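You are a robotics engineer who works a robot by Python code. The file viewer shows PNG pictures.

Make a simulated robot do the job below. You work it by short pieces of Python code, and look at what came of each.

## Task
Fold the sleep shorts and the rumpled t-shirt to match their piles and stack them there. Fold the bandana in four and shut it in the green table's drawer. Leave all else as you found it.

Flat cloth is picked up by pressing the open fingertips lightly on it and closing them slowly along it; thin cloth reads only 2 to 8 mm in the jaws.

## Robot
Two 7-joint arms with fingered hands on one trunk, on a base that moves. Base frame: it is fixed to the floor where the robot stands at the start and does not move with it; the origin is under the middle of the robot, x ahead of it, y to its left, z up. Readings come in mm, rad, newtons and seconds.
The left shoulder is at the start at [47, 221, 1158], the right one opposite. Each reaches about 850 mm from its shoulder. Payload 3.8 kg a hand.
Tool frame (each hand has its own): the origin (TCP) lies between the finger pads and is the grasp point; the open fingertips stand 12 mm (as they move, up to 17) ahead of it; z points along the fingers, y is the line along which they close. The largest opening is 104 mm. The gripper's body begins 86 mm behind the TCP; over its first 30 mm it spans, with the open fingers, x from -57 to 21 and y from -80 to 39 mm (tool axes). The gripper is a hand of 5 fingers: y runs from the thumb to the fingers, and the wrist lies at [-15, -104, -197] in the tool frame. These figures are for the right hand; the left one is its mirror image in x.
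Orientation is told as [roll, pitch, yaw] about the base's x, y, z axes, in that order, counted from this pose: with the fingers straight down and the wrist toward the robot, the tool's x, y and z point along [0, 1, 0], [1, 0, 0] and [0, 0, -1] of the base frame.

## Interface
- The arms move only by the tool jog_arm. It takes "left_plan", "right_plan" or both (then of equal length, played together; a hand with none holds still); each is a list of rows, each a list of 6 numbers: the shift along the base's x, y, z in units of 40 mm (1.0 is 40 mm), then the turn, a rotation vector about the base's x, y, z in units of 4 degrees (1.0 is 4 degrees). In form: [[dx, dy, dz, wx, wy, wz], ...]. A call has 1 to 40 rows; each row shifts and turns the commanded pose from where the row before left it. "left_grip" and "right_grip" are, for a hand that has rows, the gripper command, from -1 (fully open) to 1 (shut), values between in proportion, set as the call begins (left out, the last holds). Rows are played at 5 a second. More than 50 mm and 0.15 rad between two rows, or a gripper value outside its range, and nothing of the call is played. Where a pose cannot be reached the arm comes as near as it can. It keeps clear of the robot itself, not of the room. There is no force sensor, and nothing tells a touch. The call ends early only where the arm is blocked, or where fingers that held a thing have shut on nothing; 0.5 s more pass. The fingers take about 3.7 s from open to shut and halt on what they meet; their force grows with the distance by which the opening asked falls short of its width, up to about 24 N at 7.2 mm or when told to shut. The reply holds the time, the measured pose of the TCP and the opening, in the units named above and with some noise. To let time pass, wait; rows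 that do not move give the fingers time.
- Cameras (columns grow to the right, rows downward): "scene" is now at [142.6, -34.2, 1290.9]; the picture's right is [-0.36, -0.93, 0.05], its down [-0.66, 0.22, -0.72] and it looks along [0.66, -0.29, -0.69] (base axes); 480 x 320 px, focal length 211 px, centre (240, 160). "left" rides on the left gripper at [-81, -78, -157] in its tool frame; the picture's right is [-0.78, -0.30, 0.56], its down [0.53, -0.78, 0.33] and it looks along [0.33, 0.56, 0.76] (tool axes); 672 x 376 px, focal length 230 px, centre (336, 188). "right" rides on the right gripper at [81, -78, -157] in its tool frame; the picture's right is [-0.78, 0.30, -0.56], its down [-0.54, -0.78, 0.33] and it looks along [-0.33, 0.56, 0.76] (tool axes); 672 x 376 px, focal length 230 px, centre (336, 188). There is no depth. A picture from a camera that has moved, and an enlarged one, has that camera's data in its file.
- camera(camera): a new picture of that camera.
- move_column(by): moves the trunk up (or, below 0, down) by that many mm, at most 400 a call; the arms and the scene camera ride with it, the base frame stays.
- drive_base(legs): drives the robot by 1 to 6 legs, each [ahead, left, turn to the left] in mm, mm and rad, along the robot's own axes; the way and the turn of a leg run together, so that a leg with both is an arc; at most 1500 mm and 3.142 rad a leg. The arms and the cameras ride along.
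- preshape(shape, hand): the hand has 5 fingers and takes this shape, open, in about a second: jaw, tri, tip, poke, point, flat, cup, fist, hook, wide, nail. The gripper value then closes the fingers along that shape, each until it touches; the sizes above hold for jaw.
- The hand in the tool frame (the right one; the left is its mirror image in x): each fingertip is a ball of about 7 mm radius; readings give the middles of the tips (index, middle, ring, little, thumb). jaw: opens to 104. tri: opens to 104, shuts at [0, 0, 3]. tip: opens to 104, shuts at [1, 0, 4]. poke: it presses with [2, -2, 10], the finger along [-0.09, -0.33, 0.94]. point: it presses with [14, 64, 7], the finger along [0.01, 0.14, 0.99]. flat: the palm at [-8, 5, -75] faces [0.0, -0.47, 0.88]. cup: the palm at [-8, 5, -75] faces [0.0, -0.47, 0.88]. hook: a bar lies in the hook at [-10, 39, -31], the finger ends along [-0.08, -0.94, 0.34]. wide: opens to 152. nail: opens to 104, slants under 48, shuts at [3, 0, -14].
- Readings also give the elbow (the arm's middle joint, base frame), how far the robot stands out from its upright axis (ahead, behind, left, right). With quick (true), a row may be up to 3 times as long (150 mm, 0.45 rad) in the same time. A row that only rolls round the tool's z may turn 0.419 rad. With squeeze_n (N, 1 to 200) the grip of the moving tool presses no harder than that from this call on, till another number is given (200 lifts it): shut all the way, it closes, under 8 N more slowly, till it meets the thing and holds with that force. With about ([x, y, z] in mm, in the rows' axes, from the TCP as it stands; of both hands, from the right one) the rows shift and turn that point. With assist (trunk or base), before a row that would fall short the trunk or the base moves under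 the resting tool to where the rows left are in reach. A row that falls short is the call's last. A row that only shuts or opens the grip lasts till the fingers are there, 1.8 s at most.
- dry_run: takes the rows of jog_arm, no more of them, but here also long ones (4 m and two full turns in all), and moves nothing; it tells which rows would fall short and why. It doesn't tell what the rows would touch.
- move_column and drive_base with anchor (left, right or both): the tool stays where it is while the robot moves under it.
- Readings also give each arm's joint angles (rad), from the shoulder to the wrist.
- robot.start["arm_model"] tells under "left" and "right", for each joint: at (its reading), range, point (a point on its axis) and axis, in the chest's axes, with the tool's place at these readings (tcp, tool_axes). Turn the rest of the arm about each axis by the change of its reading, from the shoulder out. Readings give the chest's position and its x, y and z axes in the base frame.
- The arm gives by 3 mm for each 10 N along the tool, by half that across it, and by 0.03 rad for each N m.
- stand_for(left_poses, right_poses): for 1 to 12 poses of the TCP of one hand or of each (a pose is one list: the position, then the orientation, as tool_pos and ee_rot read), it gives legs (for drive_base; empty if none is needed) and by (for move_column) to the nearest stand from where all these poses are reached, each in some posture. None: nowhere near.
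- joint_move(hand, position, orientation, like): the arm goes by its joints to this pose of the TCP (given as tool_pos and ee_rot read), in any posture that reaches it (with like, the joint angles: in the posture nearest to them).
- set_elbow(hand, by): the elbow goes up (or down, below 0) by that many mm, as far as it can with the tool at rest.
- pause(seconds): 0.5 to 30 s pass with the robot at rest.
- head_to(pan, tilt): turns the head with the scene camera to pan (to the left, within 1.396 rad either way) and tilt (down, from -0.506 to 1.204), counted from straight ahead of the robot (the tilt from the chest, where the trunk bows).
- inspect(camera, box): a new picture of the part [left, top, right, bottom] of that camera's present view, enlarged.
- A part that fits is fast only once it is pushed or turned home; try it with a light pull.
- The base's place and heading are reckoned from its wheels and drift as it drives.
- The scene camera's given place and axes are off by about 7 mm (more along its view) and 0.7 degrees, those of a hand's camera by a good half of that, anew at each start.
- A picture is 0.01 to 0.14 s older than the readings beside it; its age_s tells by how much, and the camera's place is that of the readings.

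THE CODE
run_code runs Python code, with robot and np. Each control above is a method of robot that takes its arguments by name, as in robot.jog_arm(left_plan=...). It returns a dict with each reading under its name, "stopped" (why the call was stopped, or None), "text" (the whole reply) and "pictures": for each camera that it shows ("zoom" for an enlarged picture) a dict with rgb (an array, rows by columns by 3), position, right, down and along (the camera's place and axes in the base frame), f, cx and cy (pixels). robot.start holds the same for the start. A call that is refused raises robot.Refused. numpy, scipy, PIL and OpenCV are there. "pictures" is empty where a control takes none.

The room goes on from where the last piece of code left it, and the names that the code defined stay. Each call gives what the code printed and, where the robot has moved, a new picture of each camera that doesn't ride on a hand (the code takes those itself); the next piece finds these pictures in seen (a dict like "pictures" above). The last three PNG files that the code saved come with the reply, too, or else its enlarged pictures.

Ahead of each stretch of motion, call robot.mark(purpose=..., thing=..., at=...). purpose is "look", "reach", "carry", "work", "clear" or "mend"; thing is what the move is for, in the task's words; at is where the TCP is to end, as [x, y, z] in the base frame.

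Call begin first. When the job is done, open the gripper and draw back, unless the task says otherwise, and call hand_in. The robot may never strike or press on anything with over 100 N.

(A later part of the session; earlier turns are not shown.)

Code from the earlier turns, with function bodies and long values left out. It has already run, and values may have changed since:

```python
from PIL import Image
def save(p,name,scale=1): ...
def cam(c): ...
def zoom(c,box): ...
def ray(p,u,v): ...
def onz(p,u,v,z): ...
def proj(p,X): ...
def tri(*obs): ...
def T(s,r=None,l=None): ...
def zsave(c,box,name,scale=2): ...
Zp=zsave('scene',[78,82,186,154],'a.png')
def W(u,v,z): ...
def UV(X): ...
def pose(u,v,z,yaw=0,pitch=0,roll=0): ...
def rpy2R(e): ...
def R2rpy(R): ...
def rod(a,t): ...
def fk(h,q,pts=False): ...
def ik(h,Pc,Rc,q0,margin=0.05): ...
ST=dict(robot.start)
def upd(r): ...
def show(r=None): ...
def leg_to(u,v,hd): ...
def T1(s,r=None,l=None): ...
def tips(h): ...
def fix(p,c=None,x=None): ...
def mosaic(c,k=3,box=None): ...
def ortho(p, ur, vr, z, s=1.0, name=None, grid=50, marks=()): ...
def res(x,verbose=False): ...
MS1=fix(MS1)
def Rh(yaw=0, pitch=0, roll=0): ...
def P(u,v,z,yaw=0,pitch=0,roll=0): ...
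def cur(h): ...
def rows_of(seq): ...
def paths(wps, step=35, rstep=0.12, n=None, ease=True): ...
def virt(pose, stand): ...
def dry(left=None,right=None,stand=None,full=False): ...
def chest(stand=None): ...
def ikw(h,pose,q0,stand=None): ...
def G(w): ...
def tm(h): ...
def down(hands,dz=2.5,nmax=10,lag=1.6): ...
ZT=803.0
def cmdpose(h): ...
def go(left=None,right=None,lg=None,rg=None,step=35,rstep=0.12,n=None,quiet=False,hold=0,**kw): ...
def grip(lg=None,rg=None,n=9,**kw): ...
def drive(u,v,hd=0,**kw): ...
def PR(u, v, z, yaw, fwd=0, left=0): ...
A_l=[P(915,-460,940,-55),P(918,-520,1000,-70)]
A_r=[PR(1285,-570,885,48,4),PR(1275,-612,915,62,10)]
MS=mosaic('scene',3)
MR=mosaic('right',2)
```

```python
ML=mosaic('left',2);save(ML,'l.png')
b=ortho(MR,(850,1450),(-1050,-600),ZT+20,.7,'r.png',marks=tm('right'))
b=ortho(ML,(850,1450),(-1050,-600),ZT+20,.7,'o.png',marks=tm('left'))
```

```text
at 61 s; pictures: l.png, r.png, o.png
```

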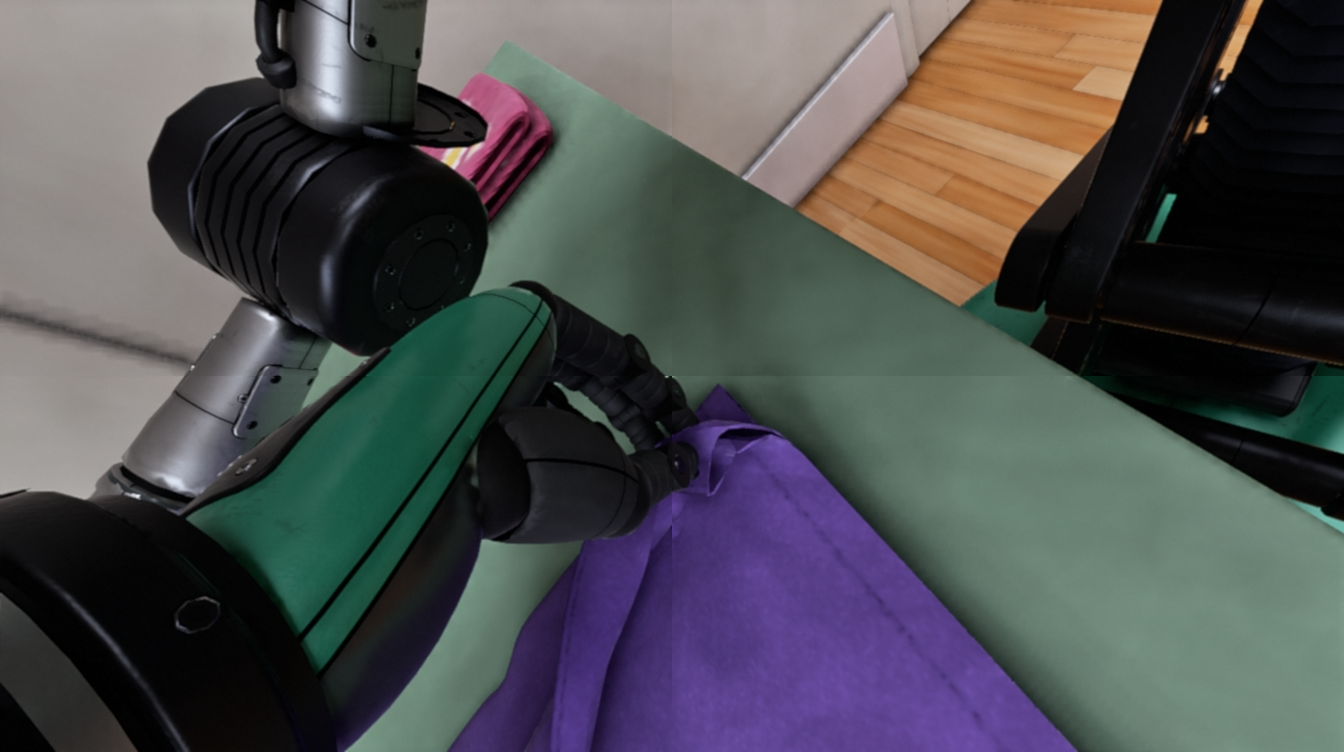

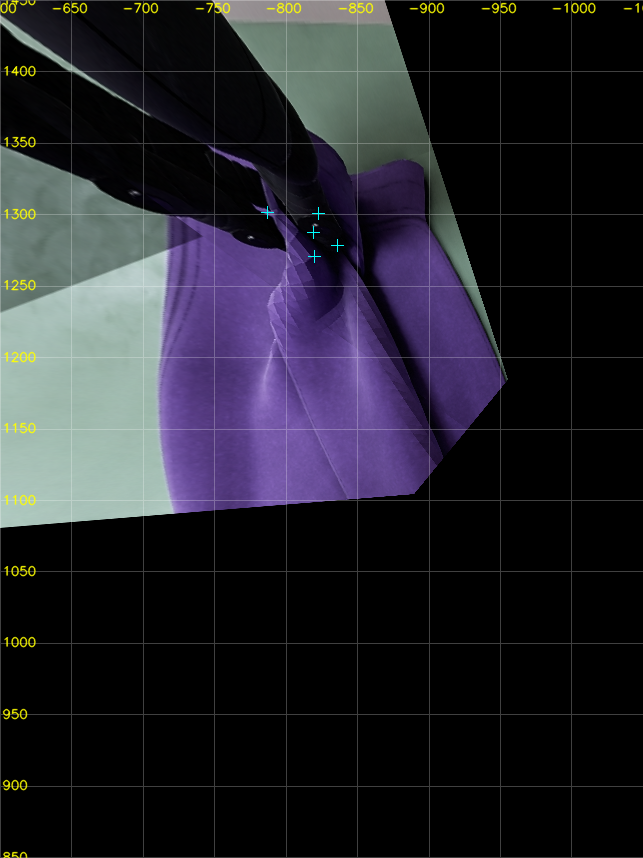

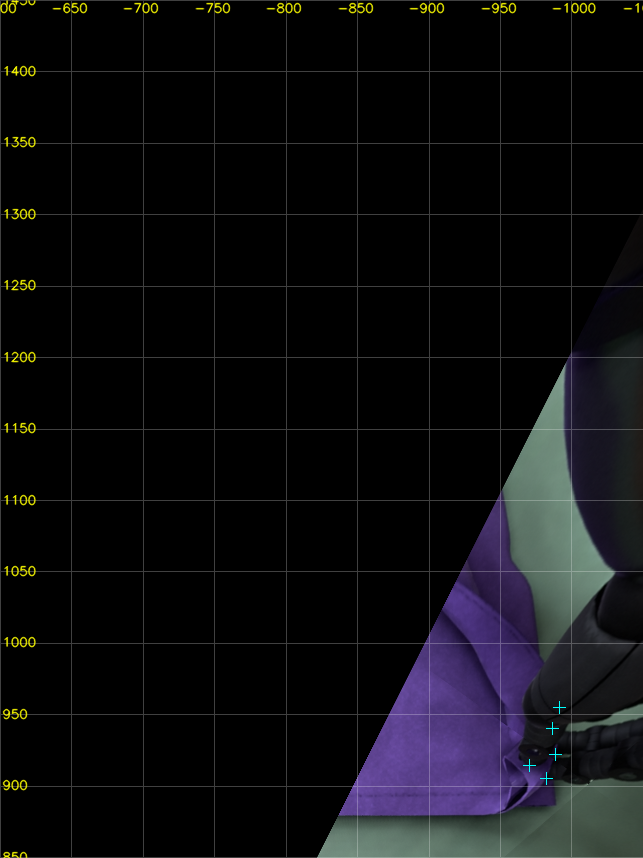

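```python
robot.mark(purpose='clear',thing='sleep shorts',at=W(1000,-700,950).tolist())
r=grip(lg=G(45),rg=G(45),n=3)
r=go([P(905,-1010,838,-105),P(905,-1015,890,-100),P(940,-850,960,-70),P(1000,-700,970,-50)],
     [PR(1305,-885,840,100,22,20),PR(1305,-905,890,90,18,15),PR(1230,-1000,975,65,5,5),P(1090,-1150,980,50)],step=32)
r=drive(490,-850,0)
r=upd(robot.head_to(pan=0,tilt=0.65))
MS=mosaic('scene',3);save(MS,'s.png')
_=ortho(MS,(800,1450),(-1150,-550),ZT+10,.7,'o.png',50)
```

```text
widths 45.1 45.1
left uvz [ 999.9 -700.3  969.9] rot [0.0, -0.0, -0.64] w 45.1 q [1.51, 0.68, -0.92, 1.8, 1.56, -1.43, -0.2]
right uvz [ 1089.9 -1150.4   979.7] rot [0.0, -0.0, 1.1] w 45.1 q [0.25, 1.18, 0.58, 1.99, 1.57, -1.62, -0.22]
t 66.5 base [732.7, -781.3, 0.58] uv [ 535.3 -927.8    0. ] chest [764.9, -762.5, 1077.8] bow 0.237 out [580.0, 360.0, 460.0, 560.0]
left uvz [1005.9 -797.2  970.3] rot [0.0, -0.0, -1.0] w 45.1 q [1.51, 0.68, -0.92, 1.8, 1.56, -1.43, -0.2]
right uvz [  933.8 -1250.6   980.4] rot [0.0, -0.0, 0.75] w 45.1 q [0.25, 1.18, 0.58, 1.99, 1.57, -1.62, -0.22]
t 68.3 base [674.2, -718.7, 0.231] uv [ 492.6 -853.5    0. ] chest [708.6, -708.3, 1077.7] bow 0.237 out [580.0, 360.0, 470.0, 560.0]
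at 70 s; pictures: scene, s.png, o.png
```

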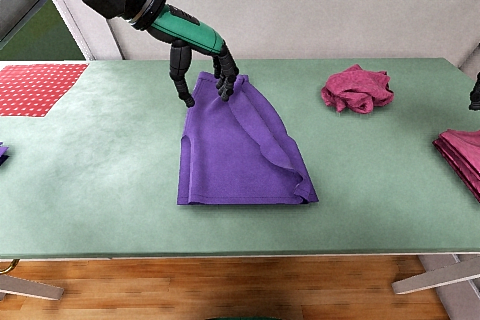

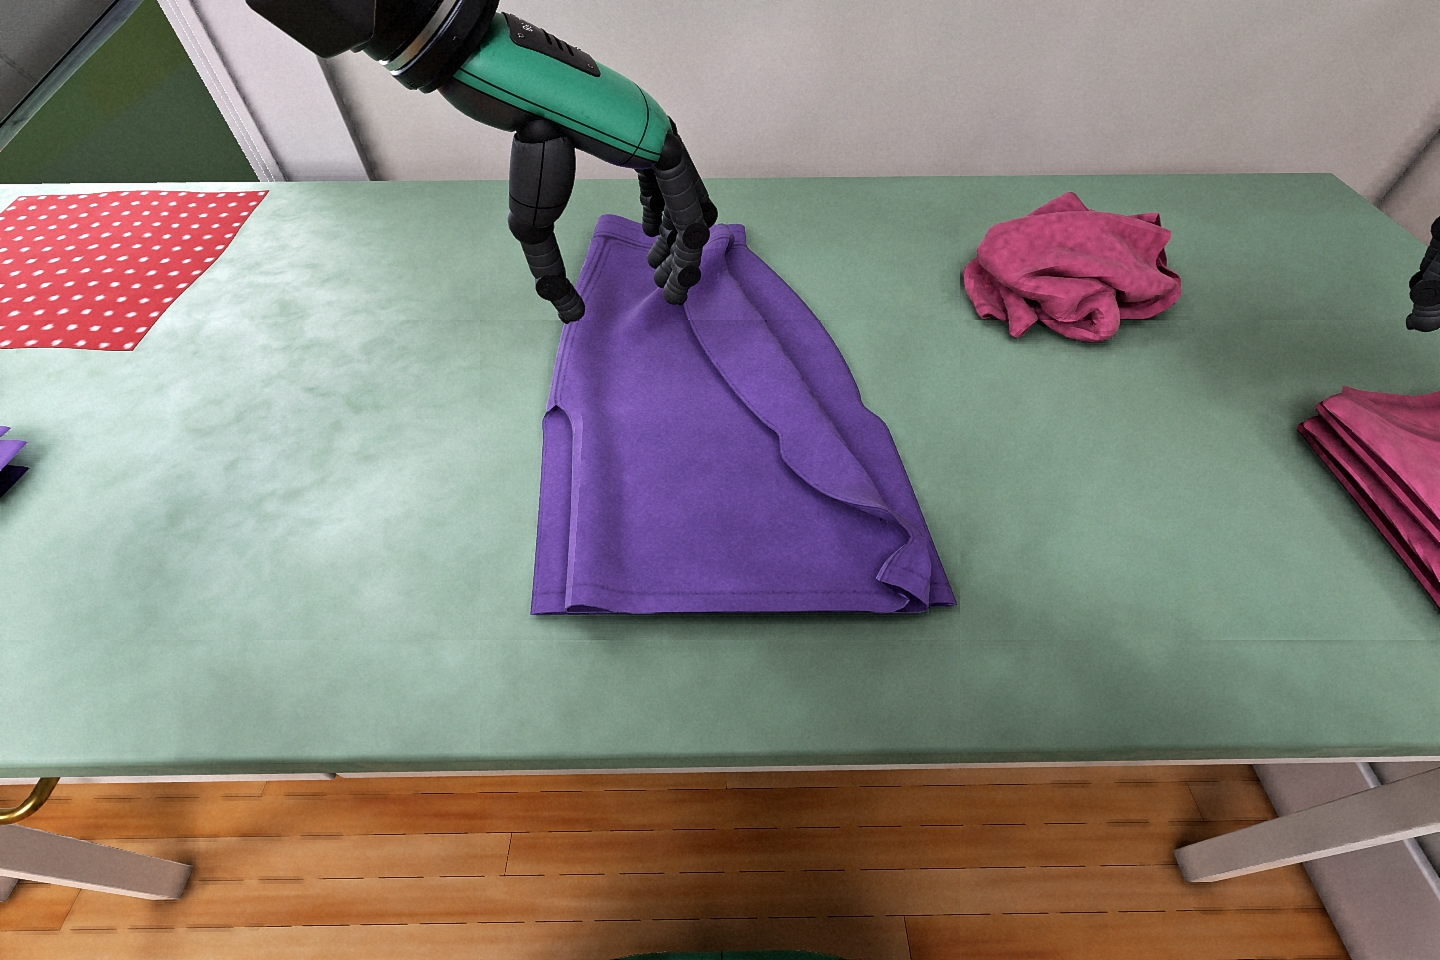

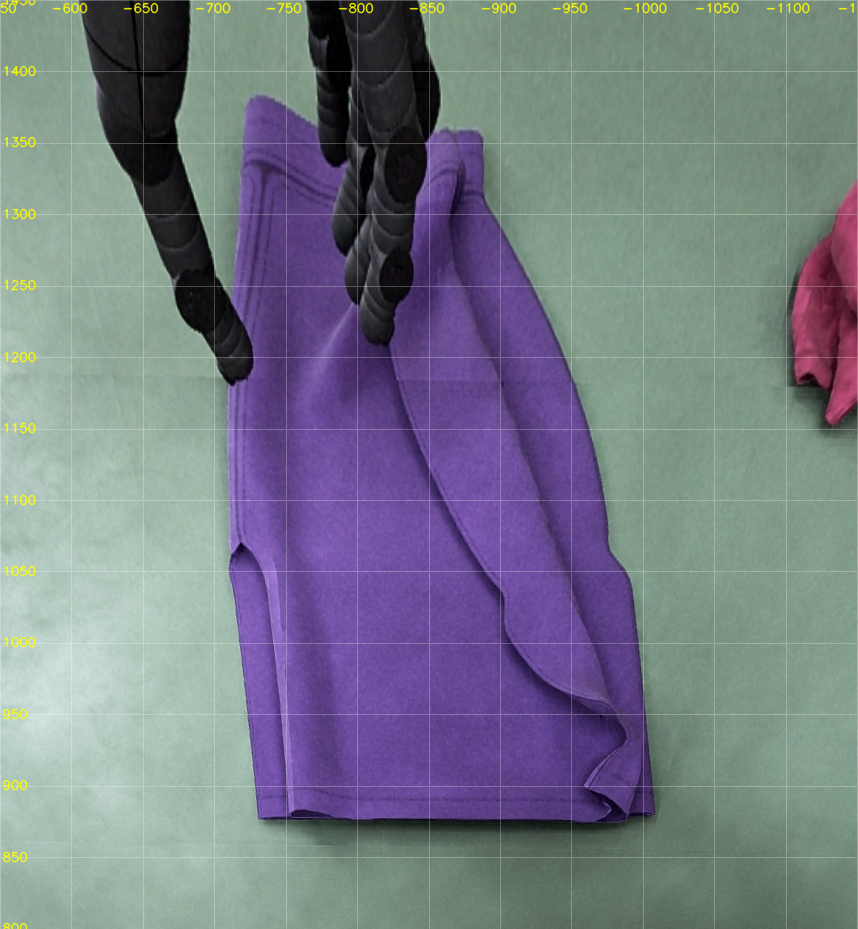

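```python
ML=mosaic('left',2);save(ML,'l.png');MR=mosaic('right',2);save(MR,'r.png')
z=zsave('scene',[220,120,340,210],'a.png')
```

```text
at 70 s; pictures: l.png, r.png, a.png
```

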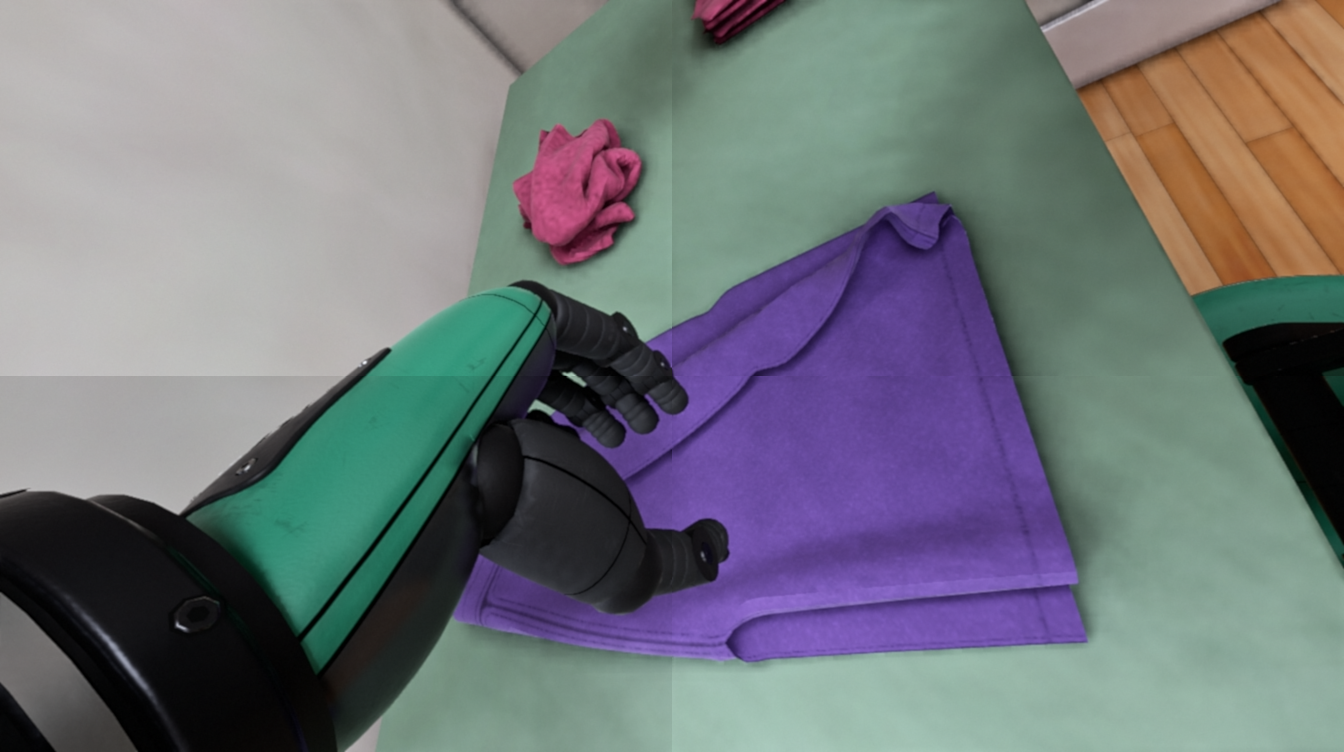

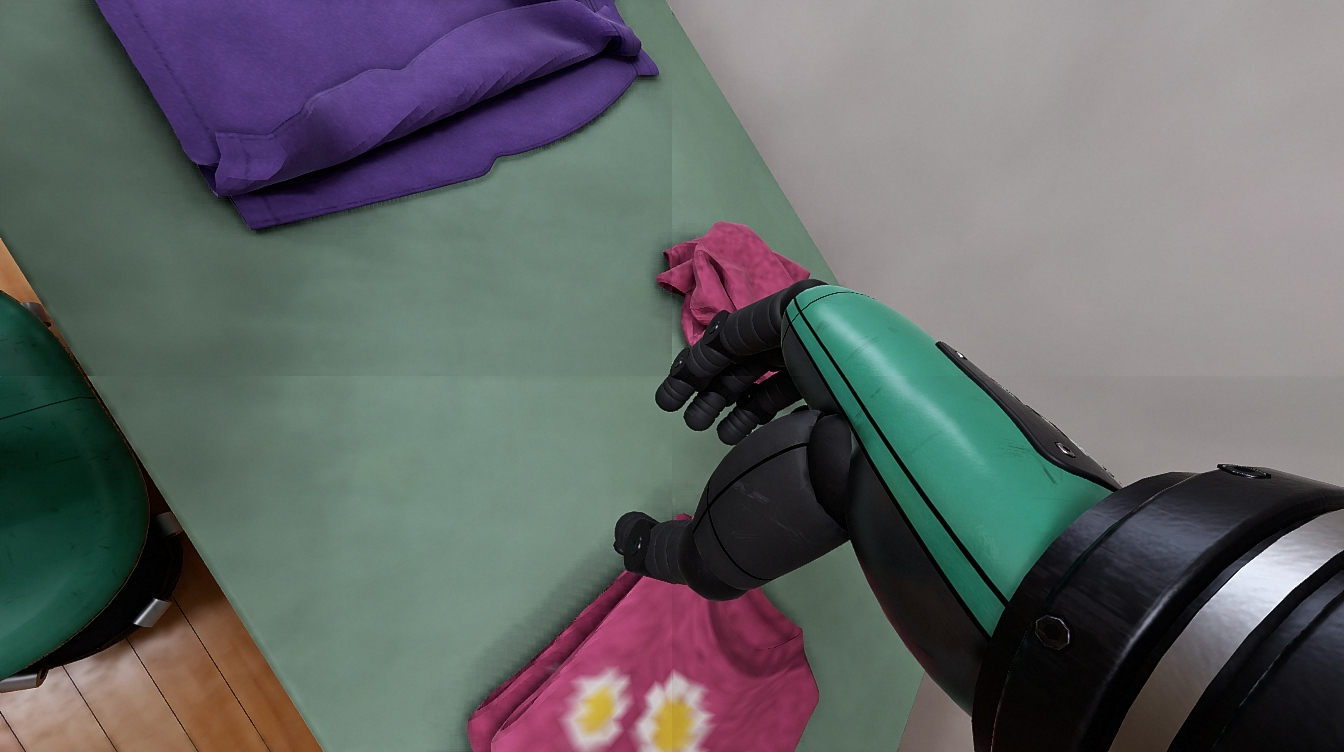

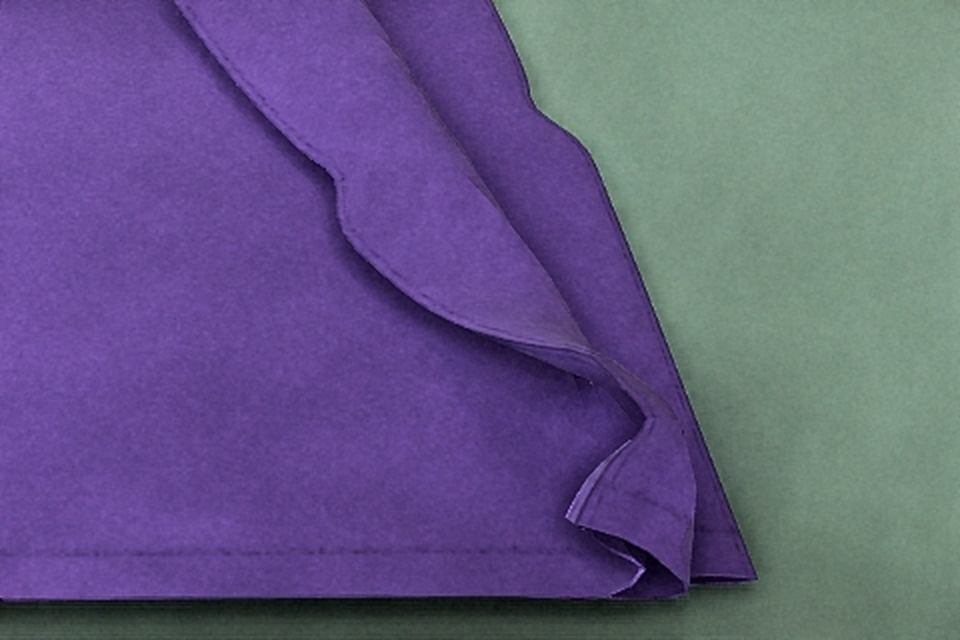

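```python
def t3(*o):
    X,e=tri(*o);return UV(X),np.round(e,1)
print('flap notch',t3((MS,779,436),(ML,756,374),(MR,402,70)))
print('flap corner',t3((MS,876,579),(MR,214,133)))
print('low hem corner',t3((MS,958,604),(ML,934,192),(MR,252,231)))
print('low notch',t3((MS,863,403),(ML,712,311),(MR,496,157)))
print('up inner hem',t3((MS,566,610),(ML,1078,583)),'low inner',t3((MS,530,613),(ML,1087,642)))
```

```text
flap notch (array([1030.6, -898.2,  814.7]), array([5.5, 4.4, 2.6]))
flap corner (array([ 889.7, -954.9,  826.5]), array([3.4, 3.8]))
low hem corner (array([  882.9, -1009.2,   804.7]), array([4.8, 4. , 4.6]))
low notch (array([1073.7, -975.7,  804.3]), array([4.6, 3.3, 1.3]))
up inner hem (array([ 879.4, -748.8,  811.2]), array([ 6.5, 11. ])) low inner (array([ 882.6, -722.8,  802.2]), array([ 6.1, 11. ]))
at 70 s; pictures: none, as the robot has not moved
```

```python
def PT_(h,i,u,v,z,R):
    return (W(u,v,z)-R@np.array(ST[h+'_fingertips'][i]),R)
Rs=Rh(108,20)
a0=PT_('right',1,1075,-848,875,Rs);a1=PT_('right',1,1075,-848,820.5,Rs);a2=PT_('right',1,1115,-955,821.5,Rs);a3=PT_('right',1,1135,-1015,825,Rs);a4=PT_('right',1,1090,-1040,890,Rs)
lp=P(1100,-600,930,-75)
dry([lp],[a0,a1,a2,a3,a4])
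for a in (a0,a1,a3): print(ikw('right',a,ST['right_joint angles']))
```

```text
Traceback (most recent call last):
  File "code31", line 7, in <module>
    dry([lp],[a0,a1,a2,a3,a4])
    ~~~^^^^^^^^^^^^^^^^^^^^^^^
  File "code12", line 40, in dry
    t=robot.dry_run(**kw)['text'];print(t if full else '\n'.join(l for l in t.split('\n') if 'fingertips' not in l))
      ~~~~~~~~~~~~~^^^^^^
Refused: give rows for one hand, or as many for the one as for the other
at 70 s; pictures: none, as the robot has not moved
```

```python
def dry(left=None,right=None,stand=None,full=False):
    kw={};n=max(len(left or []),len(right or []))
    for h,w in(('left',left),('right',right)):
        if w: w=list(w)+[w[-1]]*(n-len(w));kw[h+'_plan']=rows_of([cur(h)]+[virt(a,stand) if stand else a for a in w])
    t=robot.dry_run(**kw)['text'];print(t if full else '\n'.join(l for l in t.split('\n') if 'fingertips' not in l))
    return 'fall short' not in t
ok=dry([lp],[a0,a1,a2,a3,a4])
for a in (a0,a1,a3): print(ikw('right',a,ST['right_joint angles']))
if ok:
    robot.mark(purpose='work',thing='sleep shorts',at=a3[0].tolist())
    r=go([P(1080,-640,950,-73),lp],[(W(1060,-950,940),Rh(90,12)),a0],step=38)
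    r=go(right=[a1],step=18,quiet=True)
    save(cam('right'),'r.png',1.5)
    r=go(right=[a2,a3,a4],step=18)
    MS=mosaic('scene',3);_=ortho(MS,(800,1450),(-1150,-550),ZT+8,.7,'o.png',50);save(mosaic('right',2),'l.png')
```

```text
every row is in reach
(array([ 1.4,  0. , -0.7,  1.1,  1. , -1.9, -1.1]), np.float64(0.015585901093688783), np.float64(8.822700295821541e-05), array([1066.3, -845.9,  975.3]))
(array([ 1.3,  0.1, -0.7,  1.1,  1. , -1.9, -1.2]), np.float64(0.015061259699984038), np.float64(8.550857452004746e-05), array([1057. , -852. ,  948.3]))
(array([ 1.4,  0.2, -0.6,  0.8,  0.9, -1.9, -1.5]), np.float64(0.02600417258472234), np.float64(0.00014265605372358955), array([1077.1, -906.2,  982. ]))
left uvz [1099.7 -600.6  930.1] rot [-0.0, -0.0, -1.08] w 45.1 q [1.48, 0.8, -0.84, 1.23, 1.72, -1.58, -0.92]
right uvz [1072.4 -877.3  889.5] rot [0.0, 0.35, 2.12] w 45.1 q [1.57, 0.19, -1.01, 1.12, 1.38, -1.76, -1.03]
t 73.2 base [674.3, -718.6, 0.231] uv [ 492.7 -853.4    0. ] chest [709.1, -708.5, 1077.4] bow 0.237 out [670.0, 370.0, 490.0, 360.0]
left uvz [1100.1 -600.1  929.4] rot [-0.0, -0.0, -1.08] w 45.1 q [1.48, 0.8, -0.84, 1.23, 1.72, -1.58, -0.93]
right uvz [ 1087.6 -1069.6   905.1] rot [-0.0, 0.35, 2.11] w 44.9 q [1.58, 0.59, -0.98, 1.19, 1.51, -1.85, -1.31]
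t 78.2 base [674.3, -718.6, 0.231] uv [ 492.7 -853.4    0. ] chest [709.0, -708.5, 1077.8] bow 0.237 out [680.0, 370.0, 490.0, 440.0]
at 78 s; pictures: scene, r.png, o.png, l.png
```

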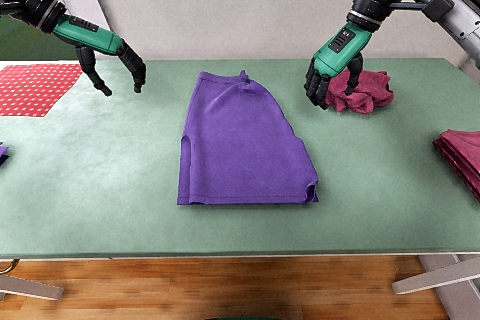

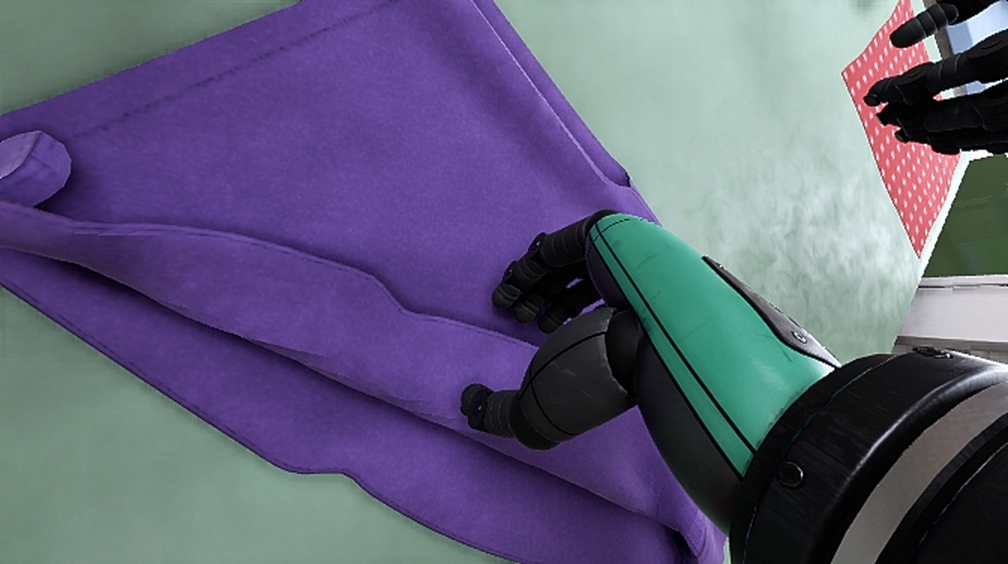

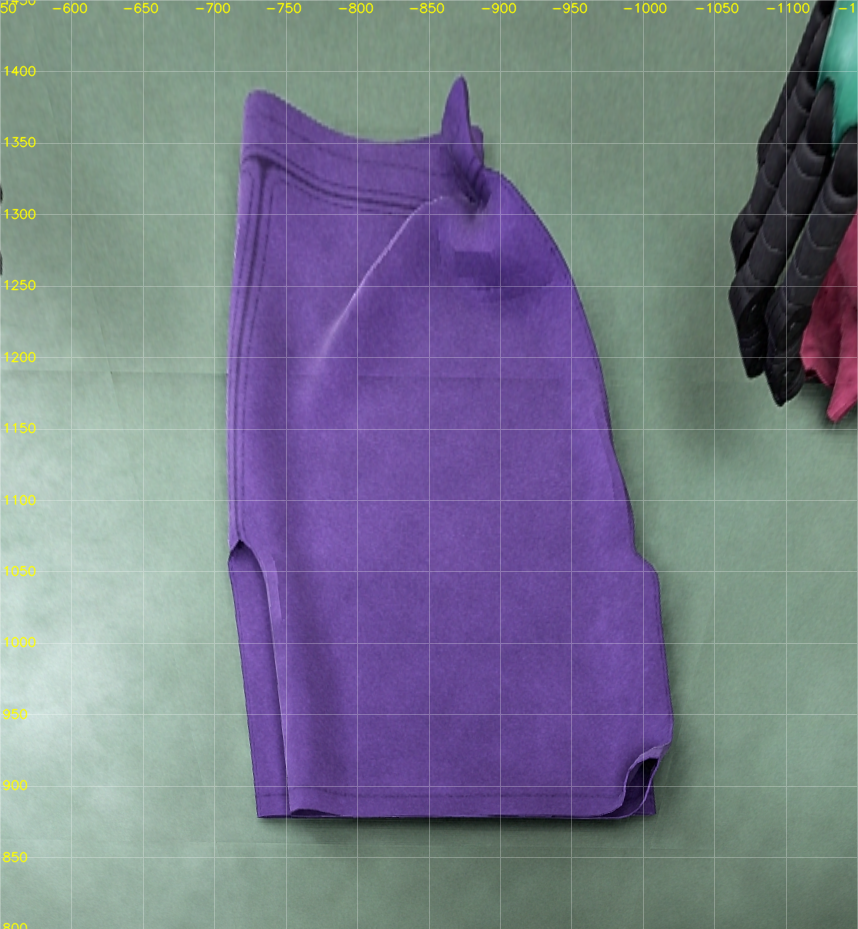

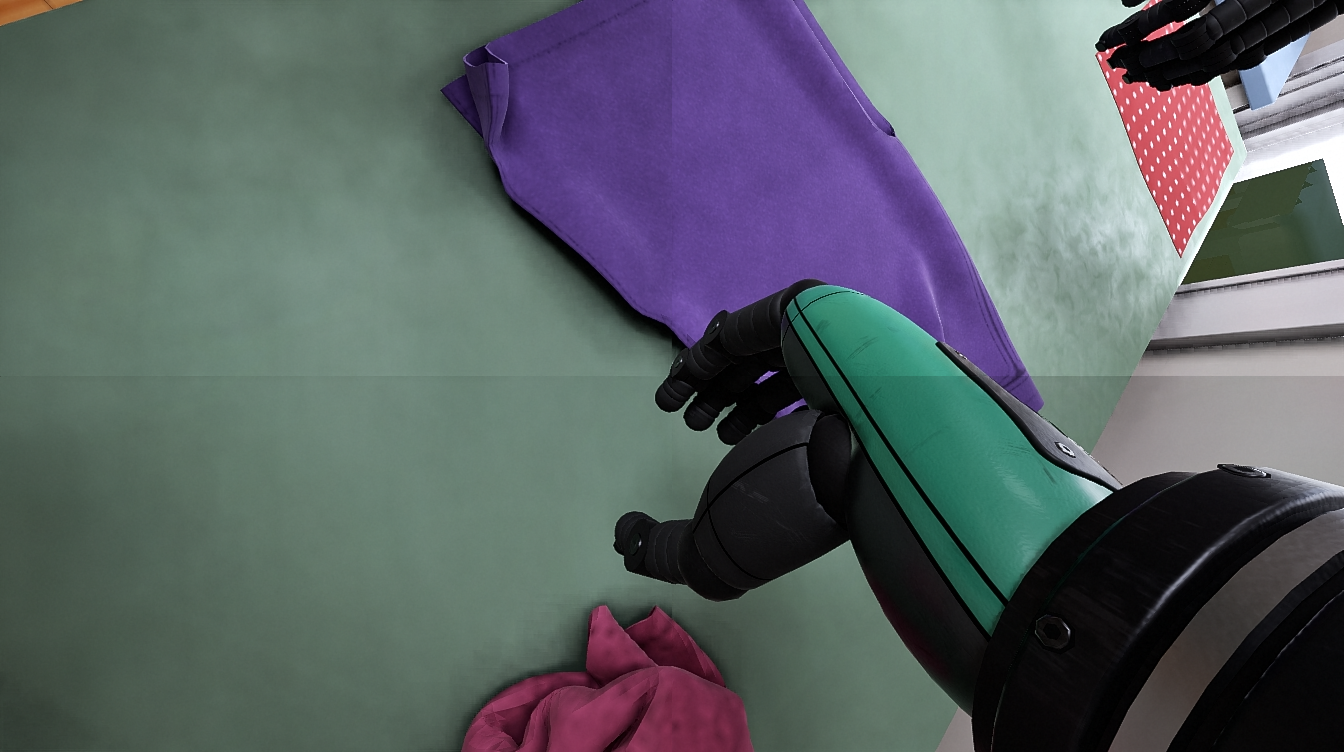

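```python
Zpf=fix(Zp,'scene')
_=ortho(Zpf,(760,1220),(-400,100),ZT+28,.5,'a.png',50)
_=ortho(MS1,(760,1220),(-400,100),ZT+28,.5,'b.png',50)
z=zsave('right',[540,0,672,110],'c.png',1.5)
```

```text
at 78 s; pictures: a.png, b.png, c.png
```

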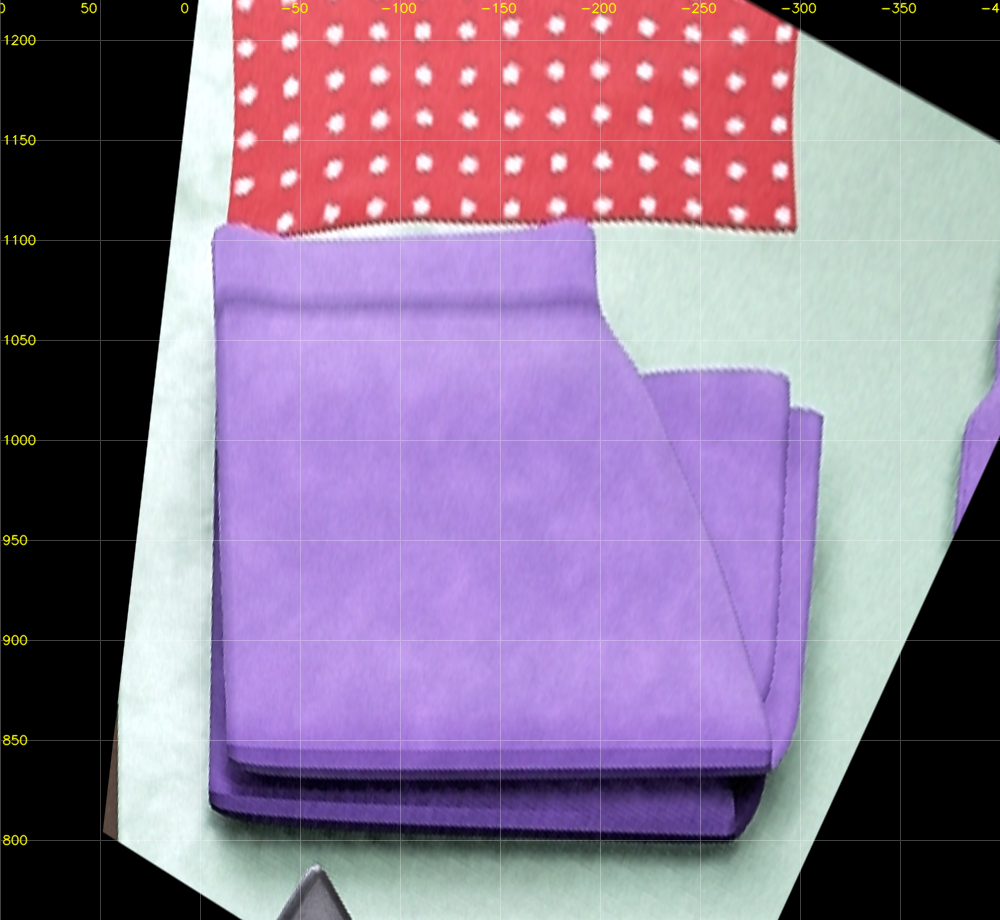

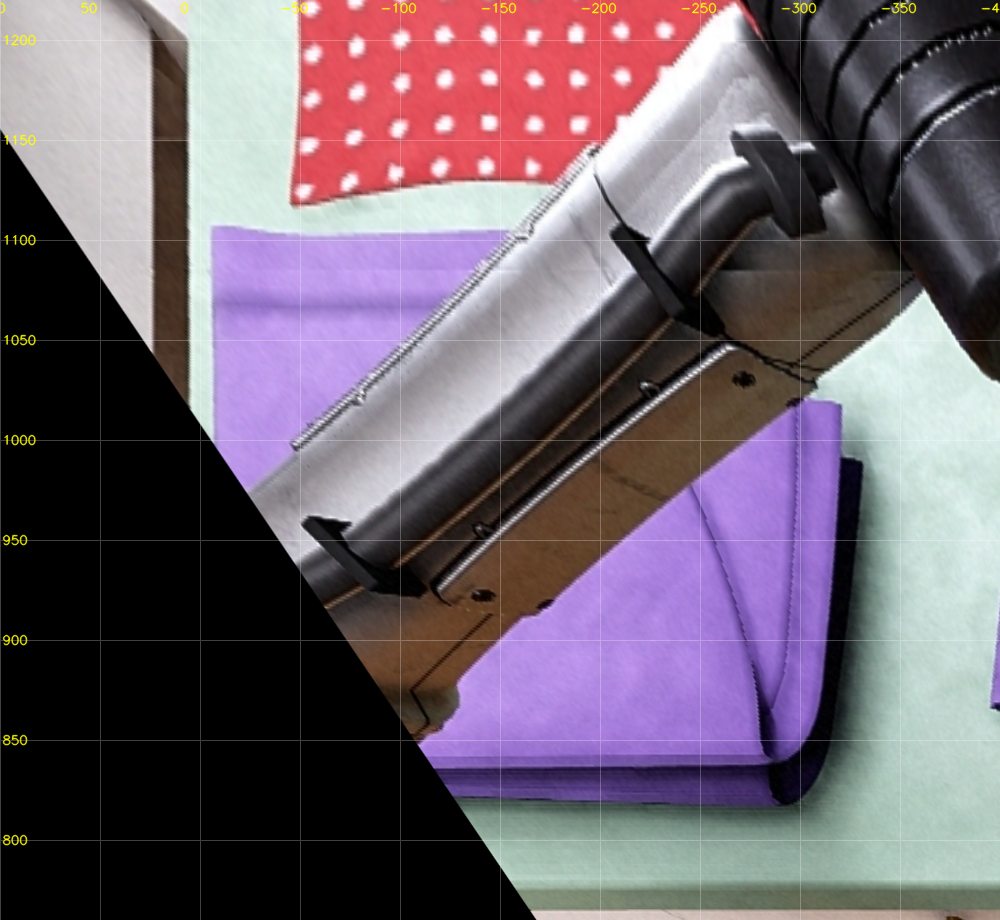

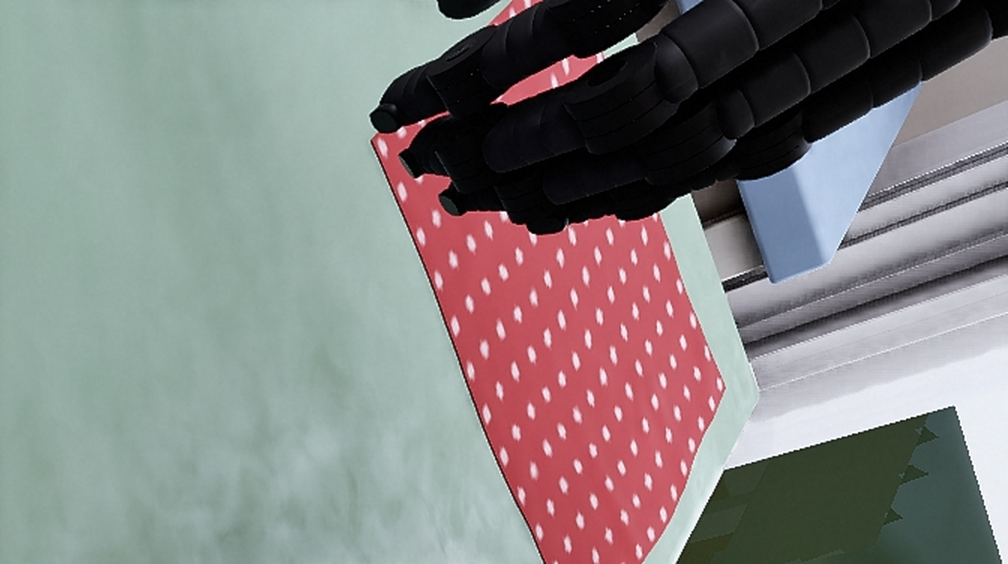

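```python
Rs=Rh(60,20)
a0=PT_('right',1,930,-968,865,Rs);a1=PT_('right',1,928,-970,821,Rs);a2=PT_('right',1,885,-1045,820,Rs);a3=PT_('right',1,885,-1055,865,Rs)
gl=P(1087,-762,865,-18);gr=P(1087,-952,865,18)
ok=dry([lp,lp,lp,lp,gl],[a0,a1,a2,a3,gr])
if ok:
    robot.mark(purpose='work',thing='sleep shorts',at=a2[0].tolist())
    r=go(right=[a0,a1],step=28,quiet=True)
    r=go(right=[a2,a3],step=18,quiet=True)
    robot.mark(purpose='reach',thing='sleep shorts',at=W(1087,-952,817).tolist())
    r=go([gl],[gr],lg=G(84),rg=G(84))
    MS=mosaic('scene',3);save(MS,'s.png')
    ML=mosaic('left',2);MR=mosaic('right',2)
    b=ortho(ML,(850,1400),(-1050,-650),ZT+8,.7,'l.png',marks=tm('left')+tm('right'));b=ortho(MR,(850,1400),(-1050,-650),ZT+8,.7,'r.png',marks=tm('left')+tm('right'))
```

```text
every row is in reach
left uvz [1087.  -761.2  864.2] rot [0.0, 0.0, -0.09] w 84.9 q [1.37, 0.69, -1.06, 1.8, 0.89, -1.34, 0.66]
right uvz [1086.6 -951.9  864.7] rot [-0.0, 0.0, 0.55] w 83.7 q [1.33, 0.69, -1.0, 1.81, 0.88, -1.36, 0.62]
t 86.1 base [674.3, -718.6, 0.231] uv [ 492.7 -853.4    0. ] chest [709.2, -708.5, 1077.2] bow 0.238 out [670.0, 370.0, 460.0, 470.0]
at 86 s; pictures: scene, s.png, l.png, r.png
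```

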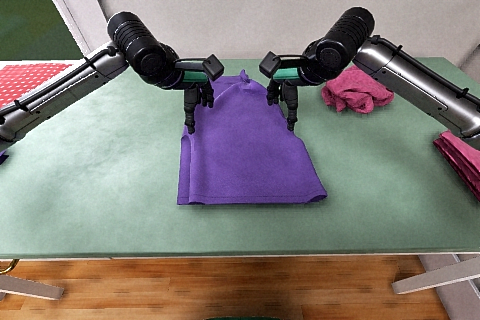

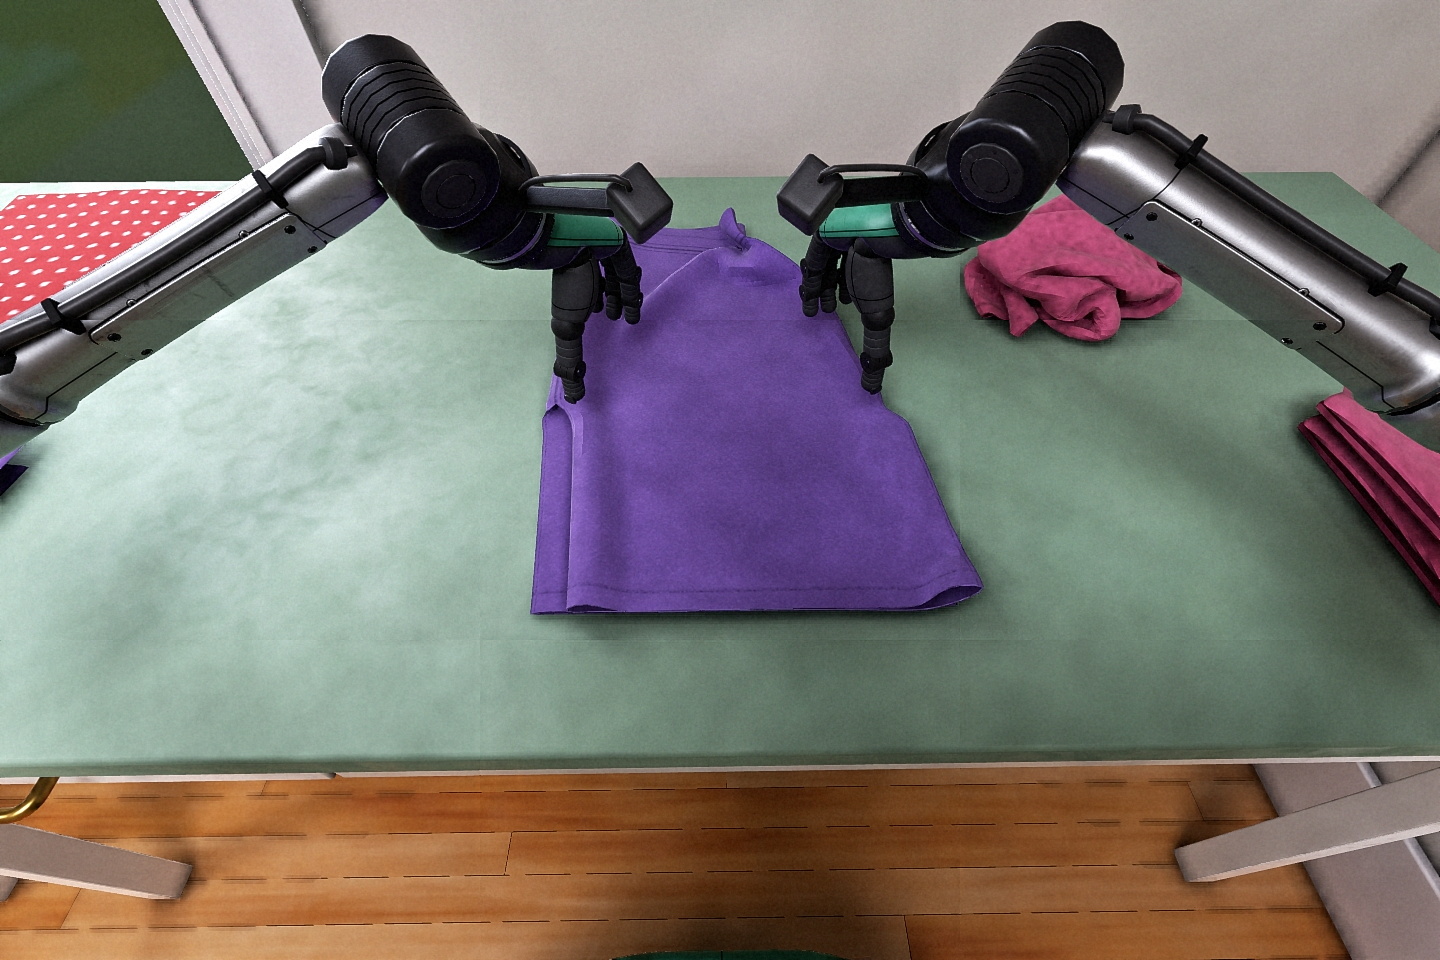

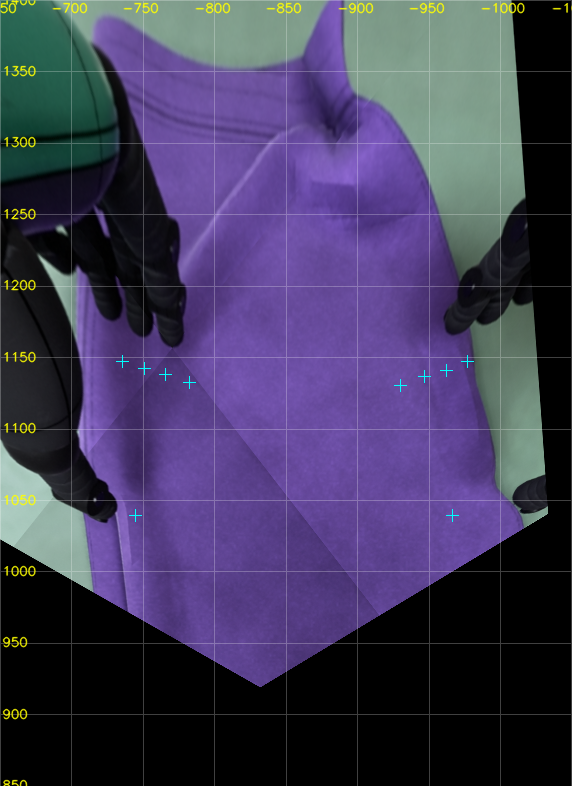

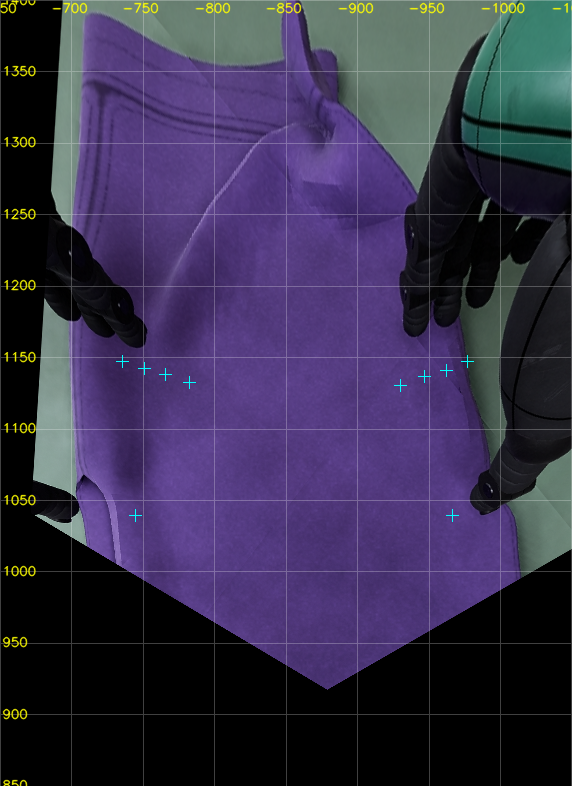

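```python
r=go([P(1087,-762,826,-18),P(1087,-762,814,-18)],[P(1087,-951,826,18),P(1087,-951,814,18)],step=13)
r=grip(1,1,n=16);print(ST['left_fingertips'],ST['right_fingertips'])
robot.mark(purpose='carry',thing='sleep shorts',at=W(875,-250,850).tolist())
r=go([P(1087,-762,885,-18)],[P(1087,-951,885,18)],step=15);print(ST['left_fingertips'],ST['right_fingertips'])
MS=mosaic('scene',3,[160,60,340,220]);Image.fromarray(MS['rgb'][150:700,400:1100]).resize((1050,825)).save('s.png')
save(cam('left'),'l.png',1.5);save(cam('right'),'r.png',1.5)
```

```text
left off by [0.2 0.2 3.9]
right off by [-0.7  0.2  2.7]
left uvz [1087.2 -761.8  817.9] rot [0.0, -0.01, -0.08] w 84.4 q [1.29, 0.69, -1.09, 1.79, 0.81, -1.24, 0.68]
right uvz [1086.3 -950.8  816.7] rot [-0.0, -0.0, 0.55] w 83.5 q [1.24, 0.69, -1.03, 1.79, 0.8, -1.26, 0.63]
t 87.8 base [674.2, -718.6, 0.231] uv [ 492.6 -853.4    0. ] chest [707.5, -709.0, 1077.5] bow 0.236 out [670.0, 370.0, 460.0, 470.0]
widths 14.5 5.5
[[-6.1, 17.5, 2.4], [11.6, 13.3, 4.4], [27.8, 11.5, -0.1], [41.8, 38.4, -11.8], [-1.1, -2.4, 0.5]] [[5.7, 11.5, 3.6], [-9.6, 10.7, 5.0], [-28.3, 6.4, -1.1], [-42.2, 8.1, -12.2], [1.6, -7.2, 1.3]]
left uvz [1086.7 -761.5  884.6] rot [0.0, -0.0, -0.09] w 13.8 q [1.4, 0.68, -1.04, 1.8, 0.92, -1.37, 0.65]
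right uvz [1086.8 -949.7  885.2] rot [-0.0, -0.0, 0.55] w 5.3 q [1.35, 0.67, -0.97, 1.8, 0.89, -1.4, 0.61]
t 97.2 base [674.3, -718.6, 0.231] uv [ 492.7 -853.4    0. ] chest [709.2, -708.5, 1077.9] bow 0.237 out [650.0, 370.0, 460.0, 460.0]
[[-6.1, 17.5, 2.4], [11.4, 14.4, 4.5], [27.8, 11.5, -0.1], [41.8, 38.4, -11.8], [-1.1, -2.4, 0.5]] [[5.7, 11.5, 3.6], [-10.6, 10.6, 5.2], [-27.5, 5.6, 0.6], [-42.2, 8.1, -12.2], [1.5, -6.4, 1.3]]
at 97 s; pictures: scene, s.png, l.png, r.png
```

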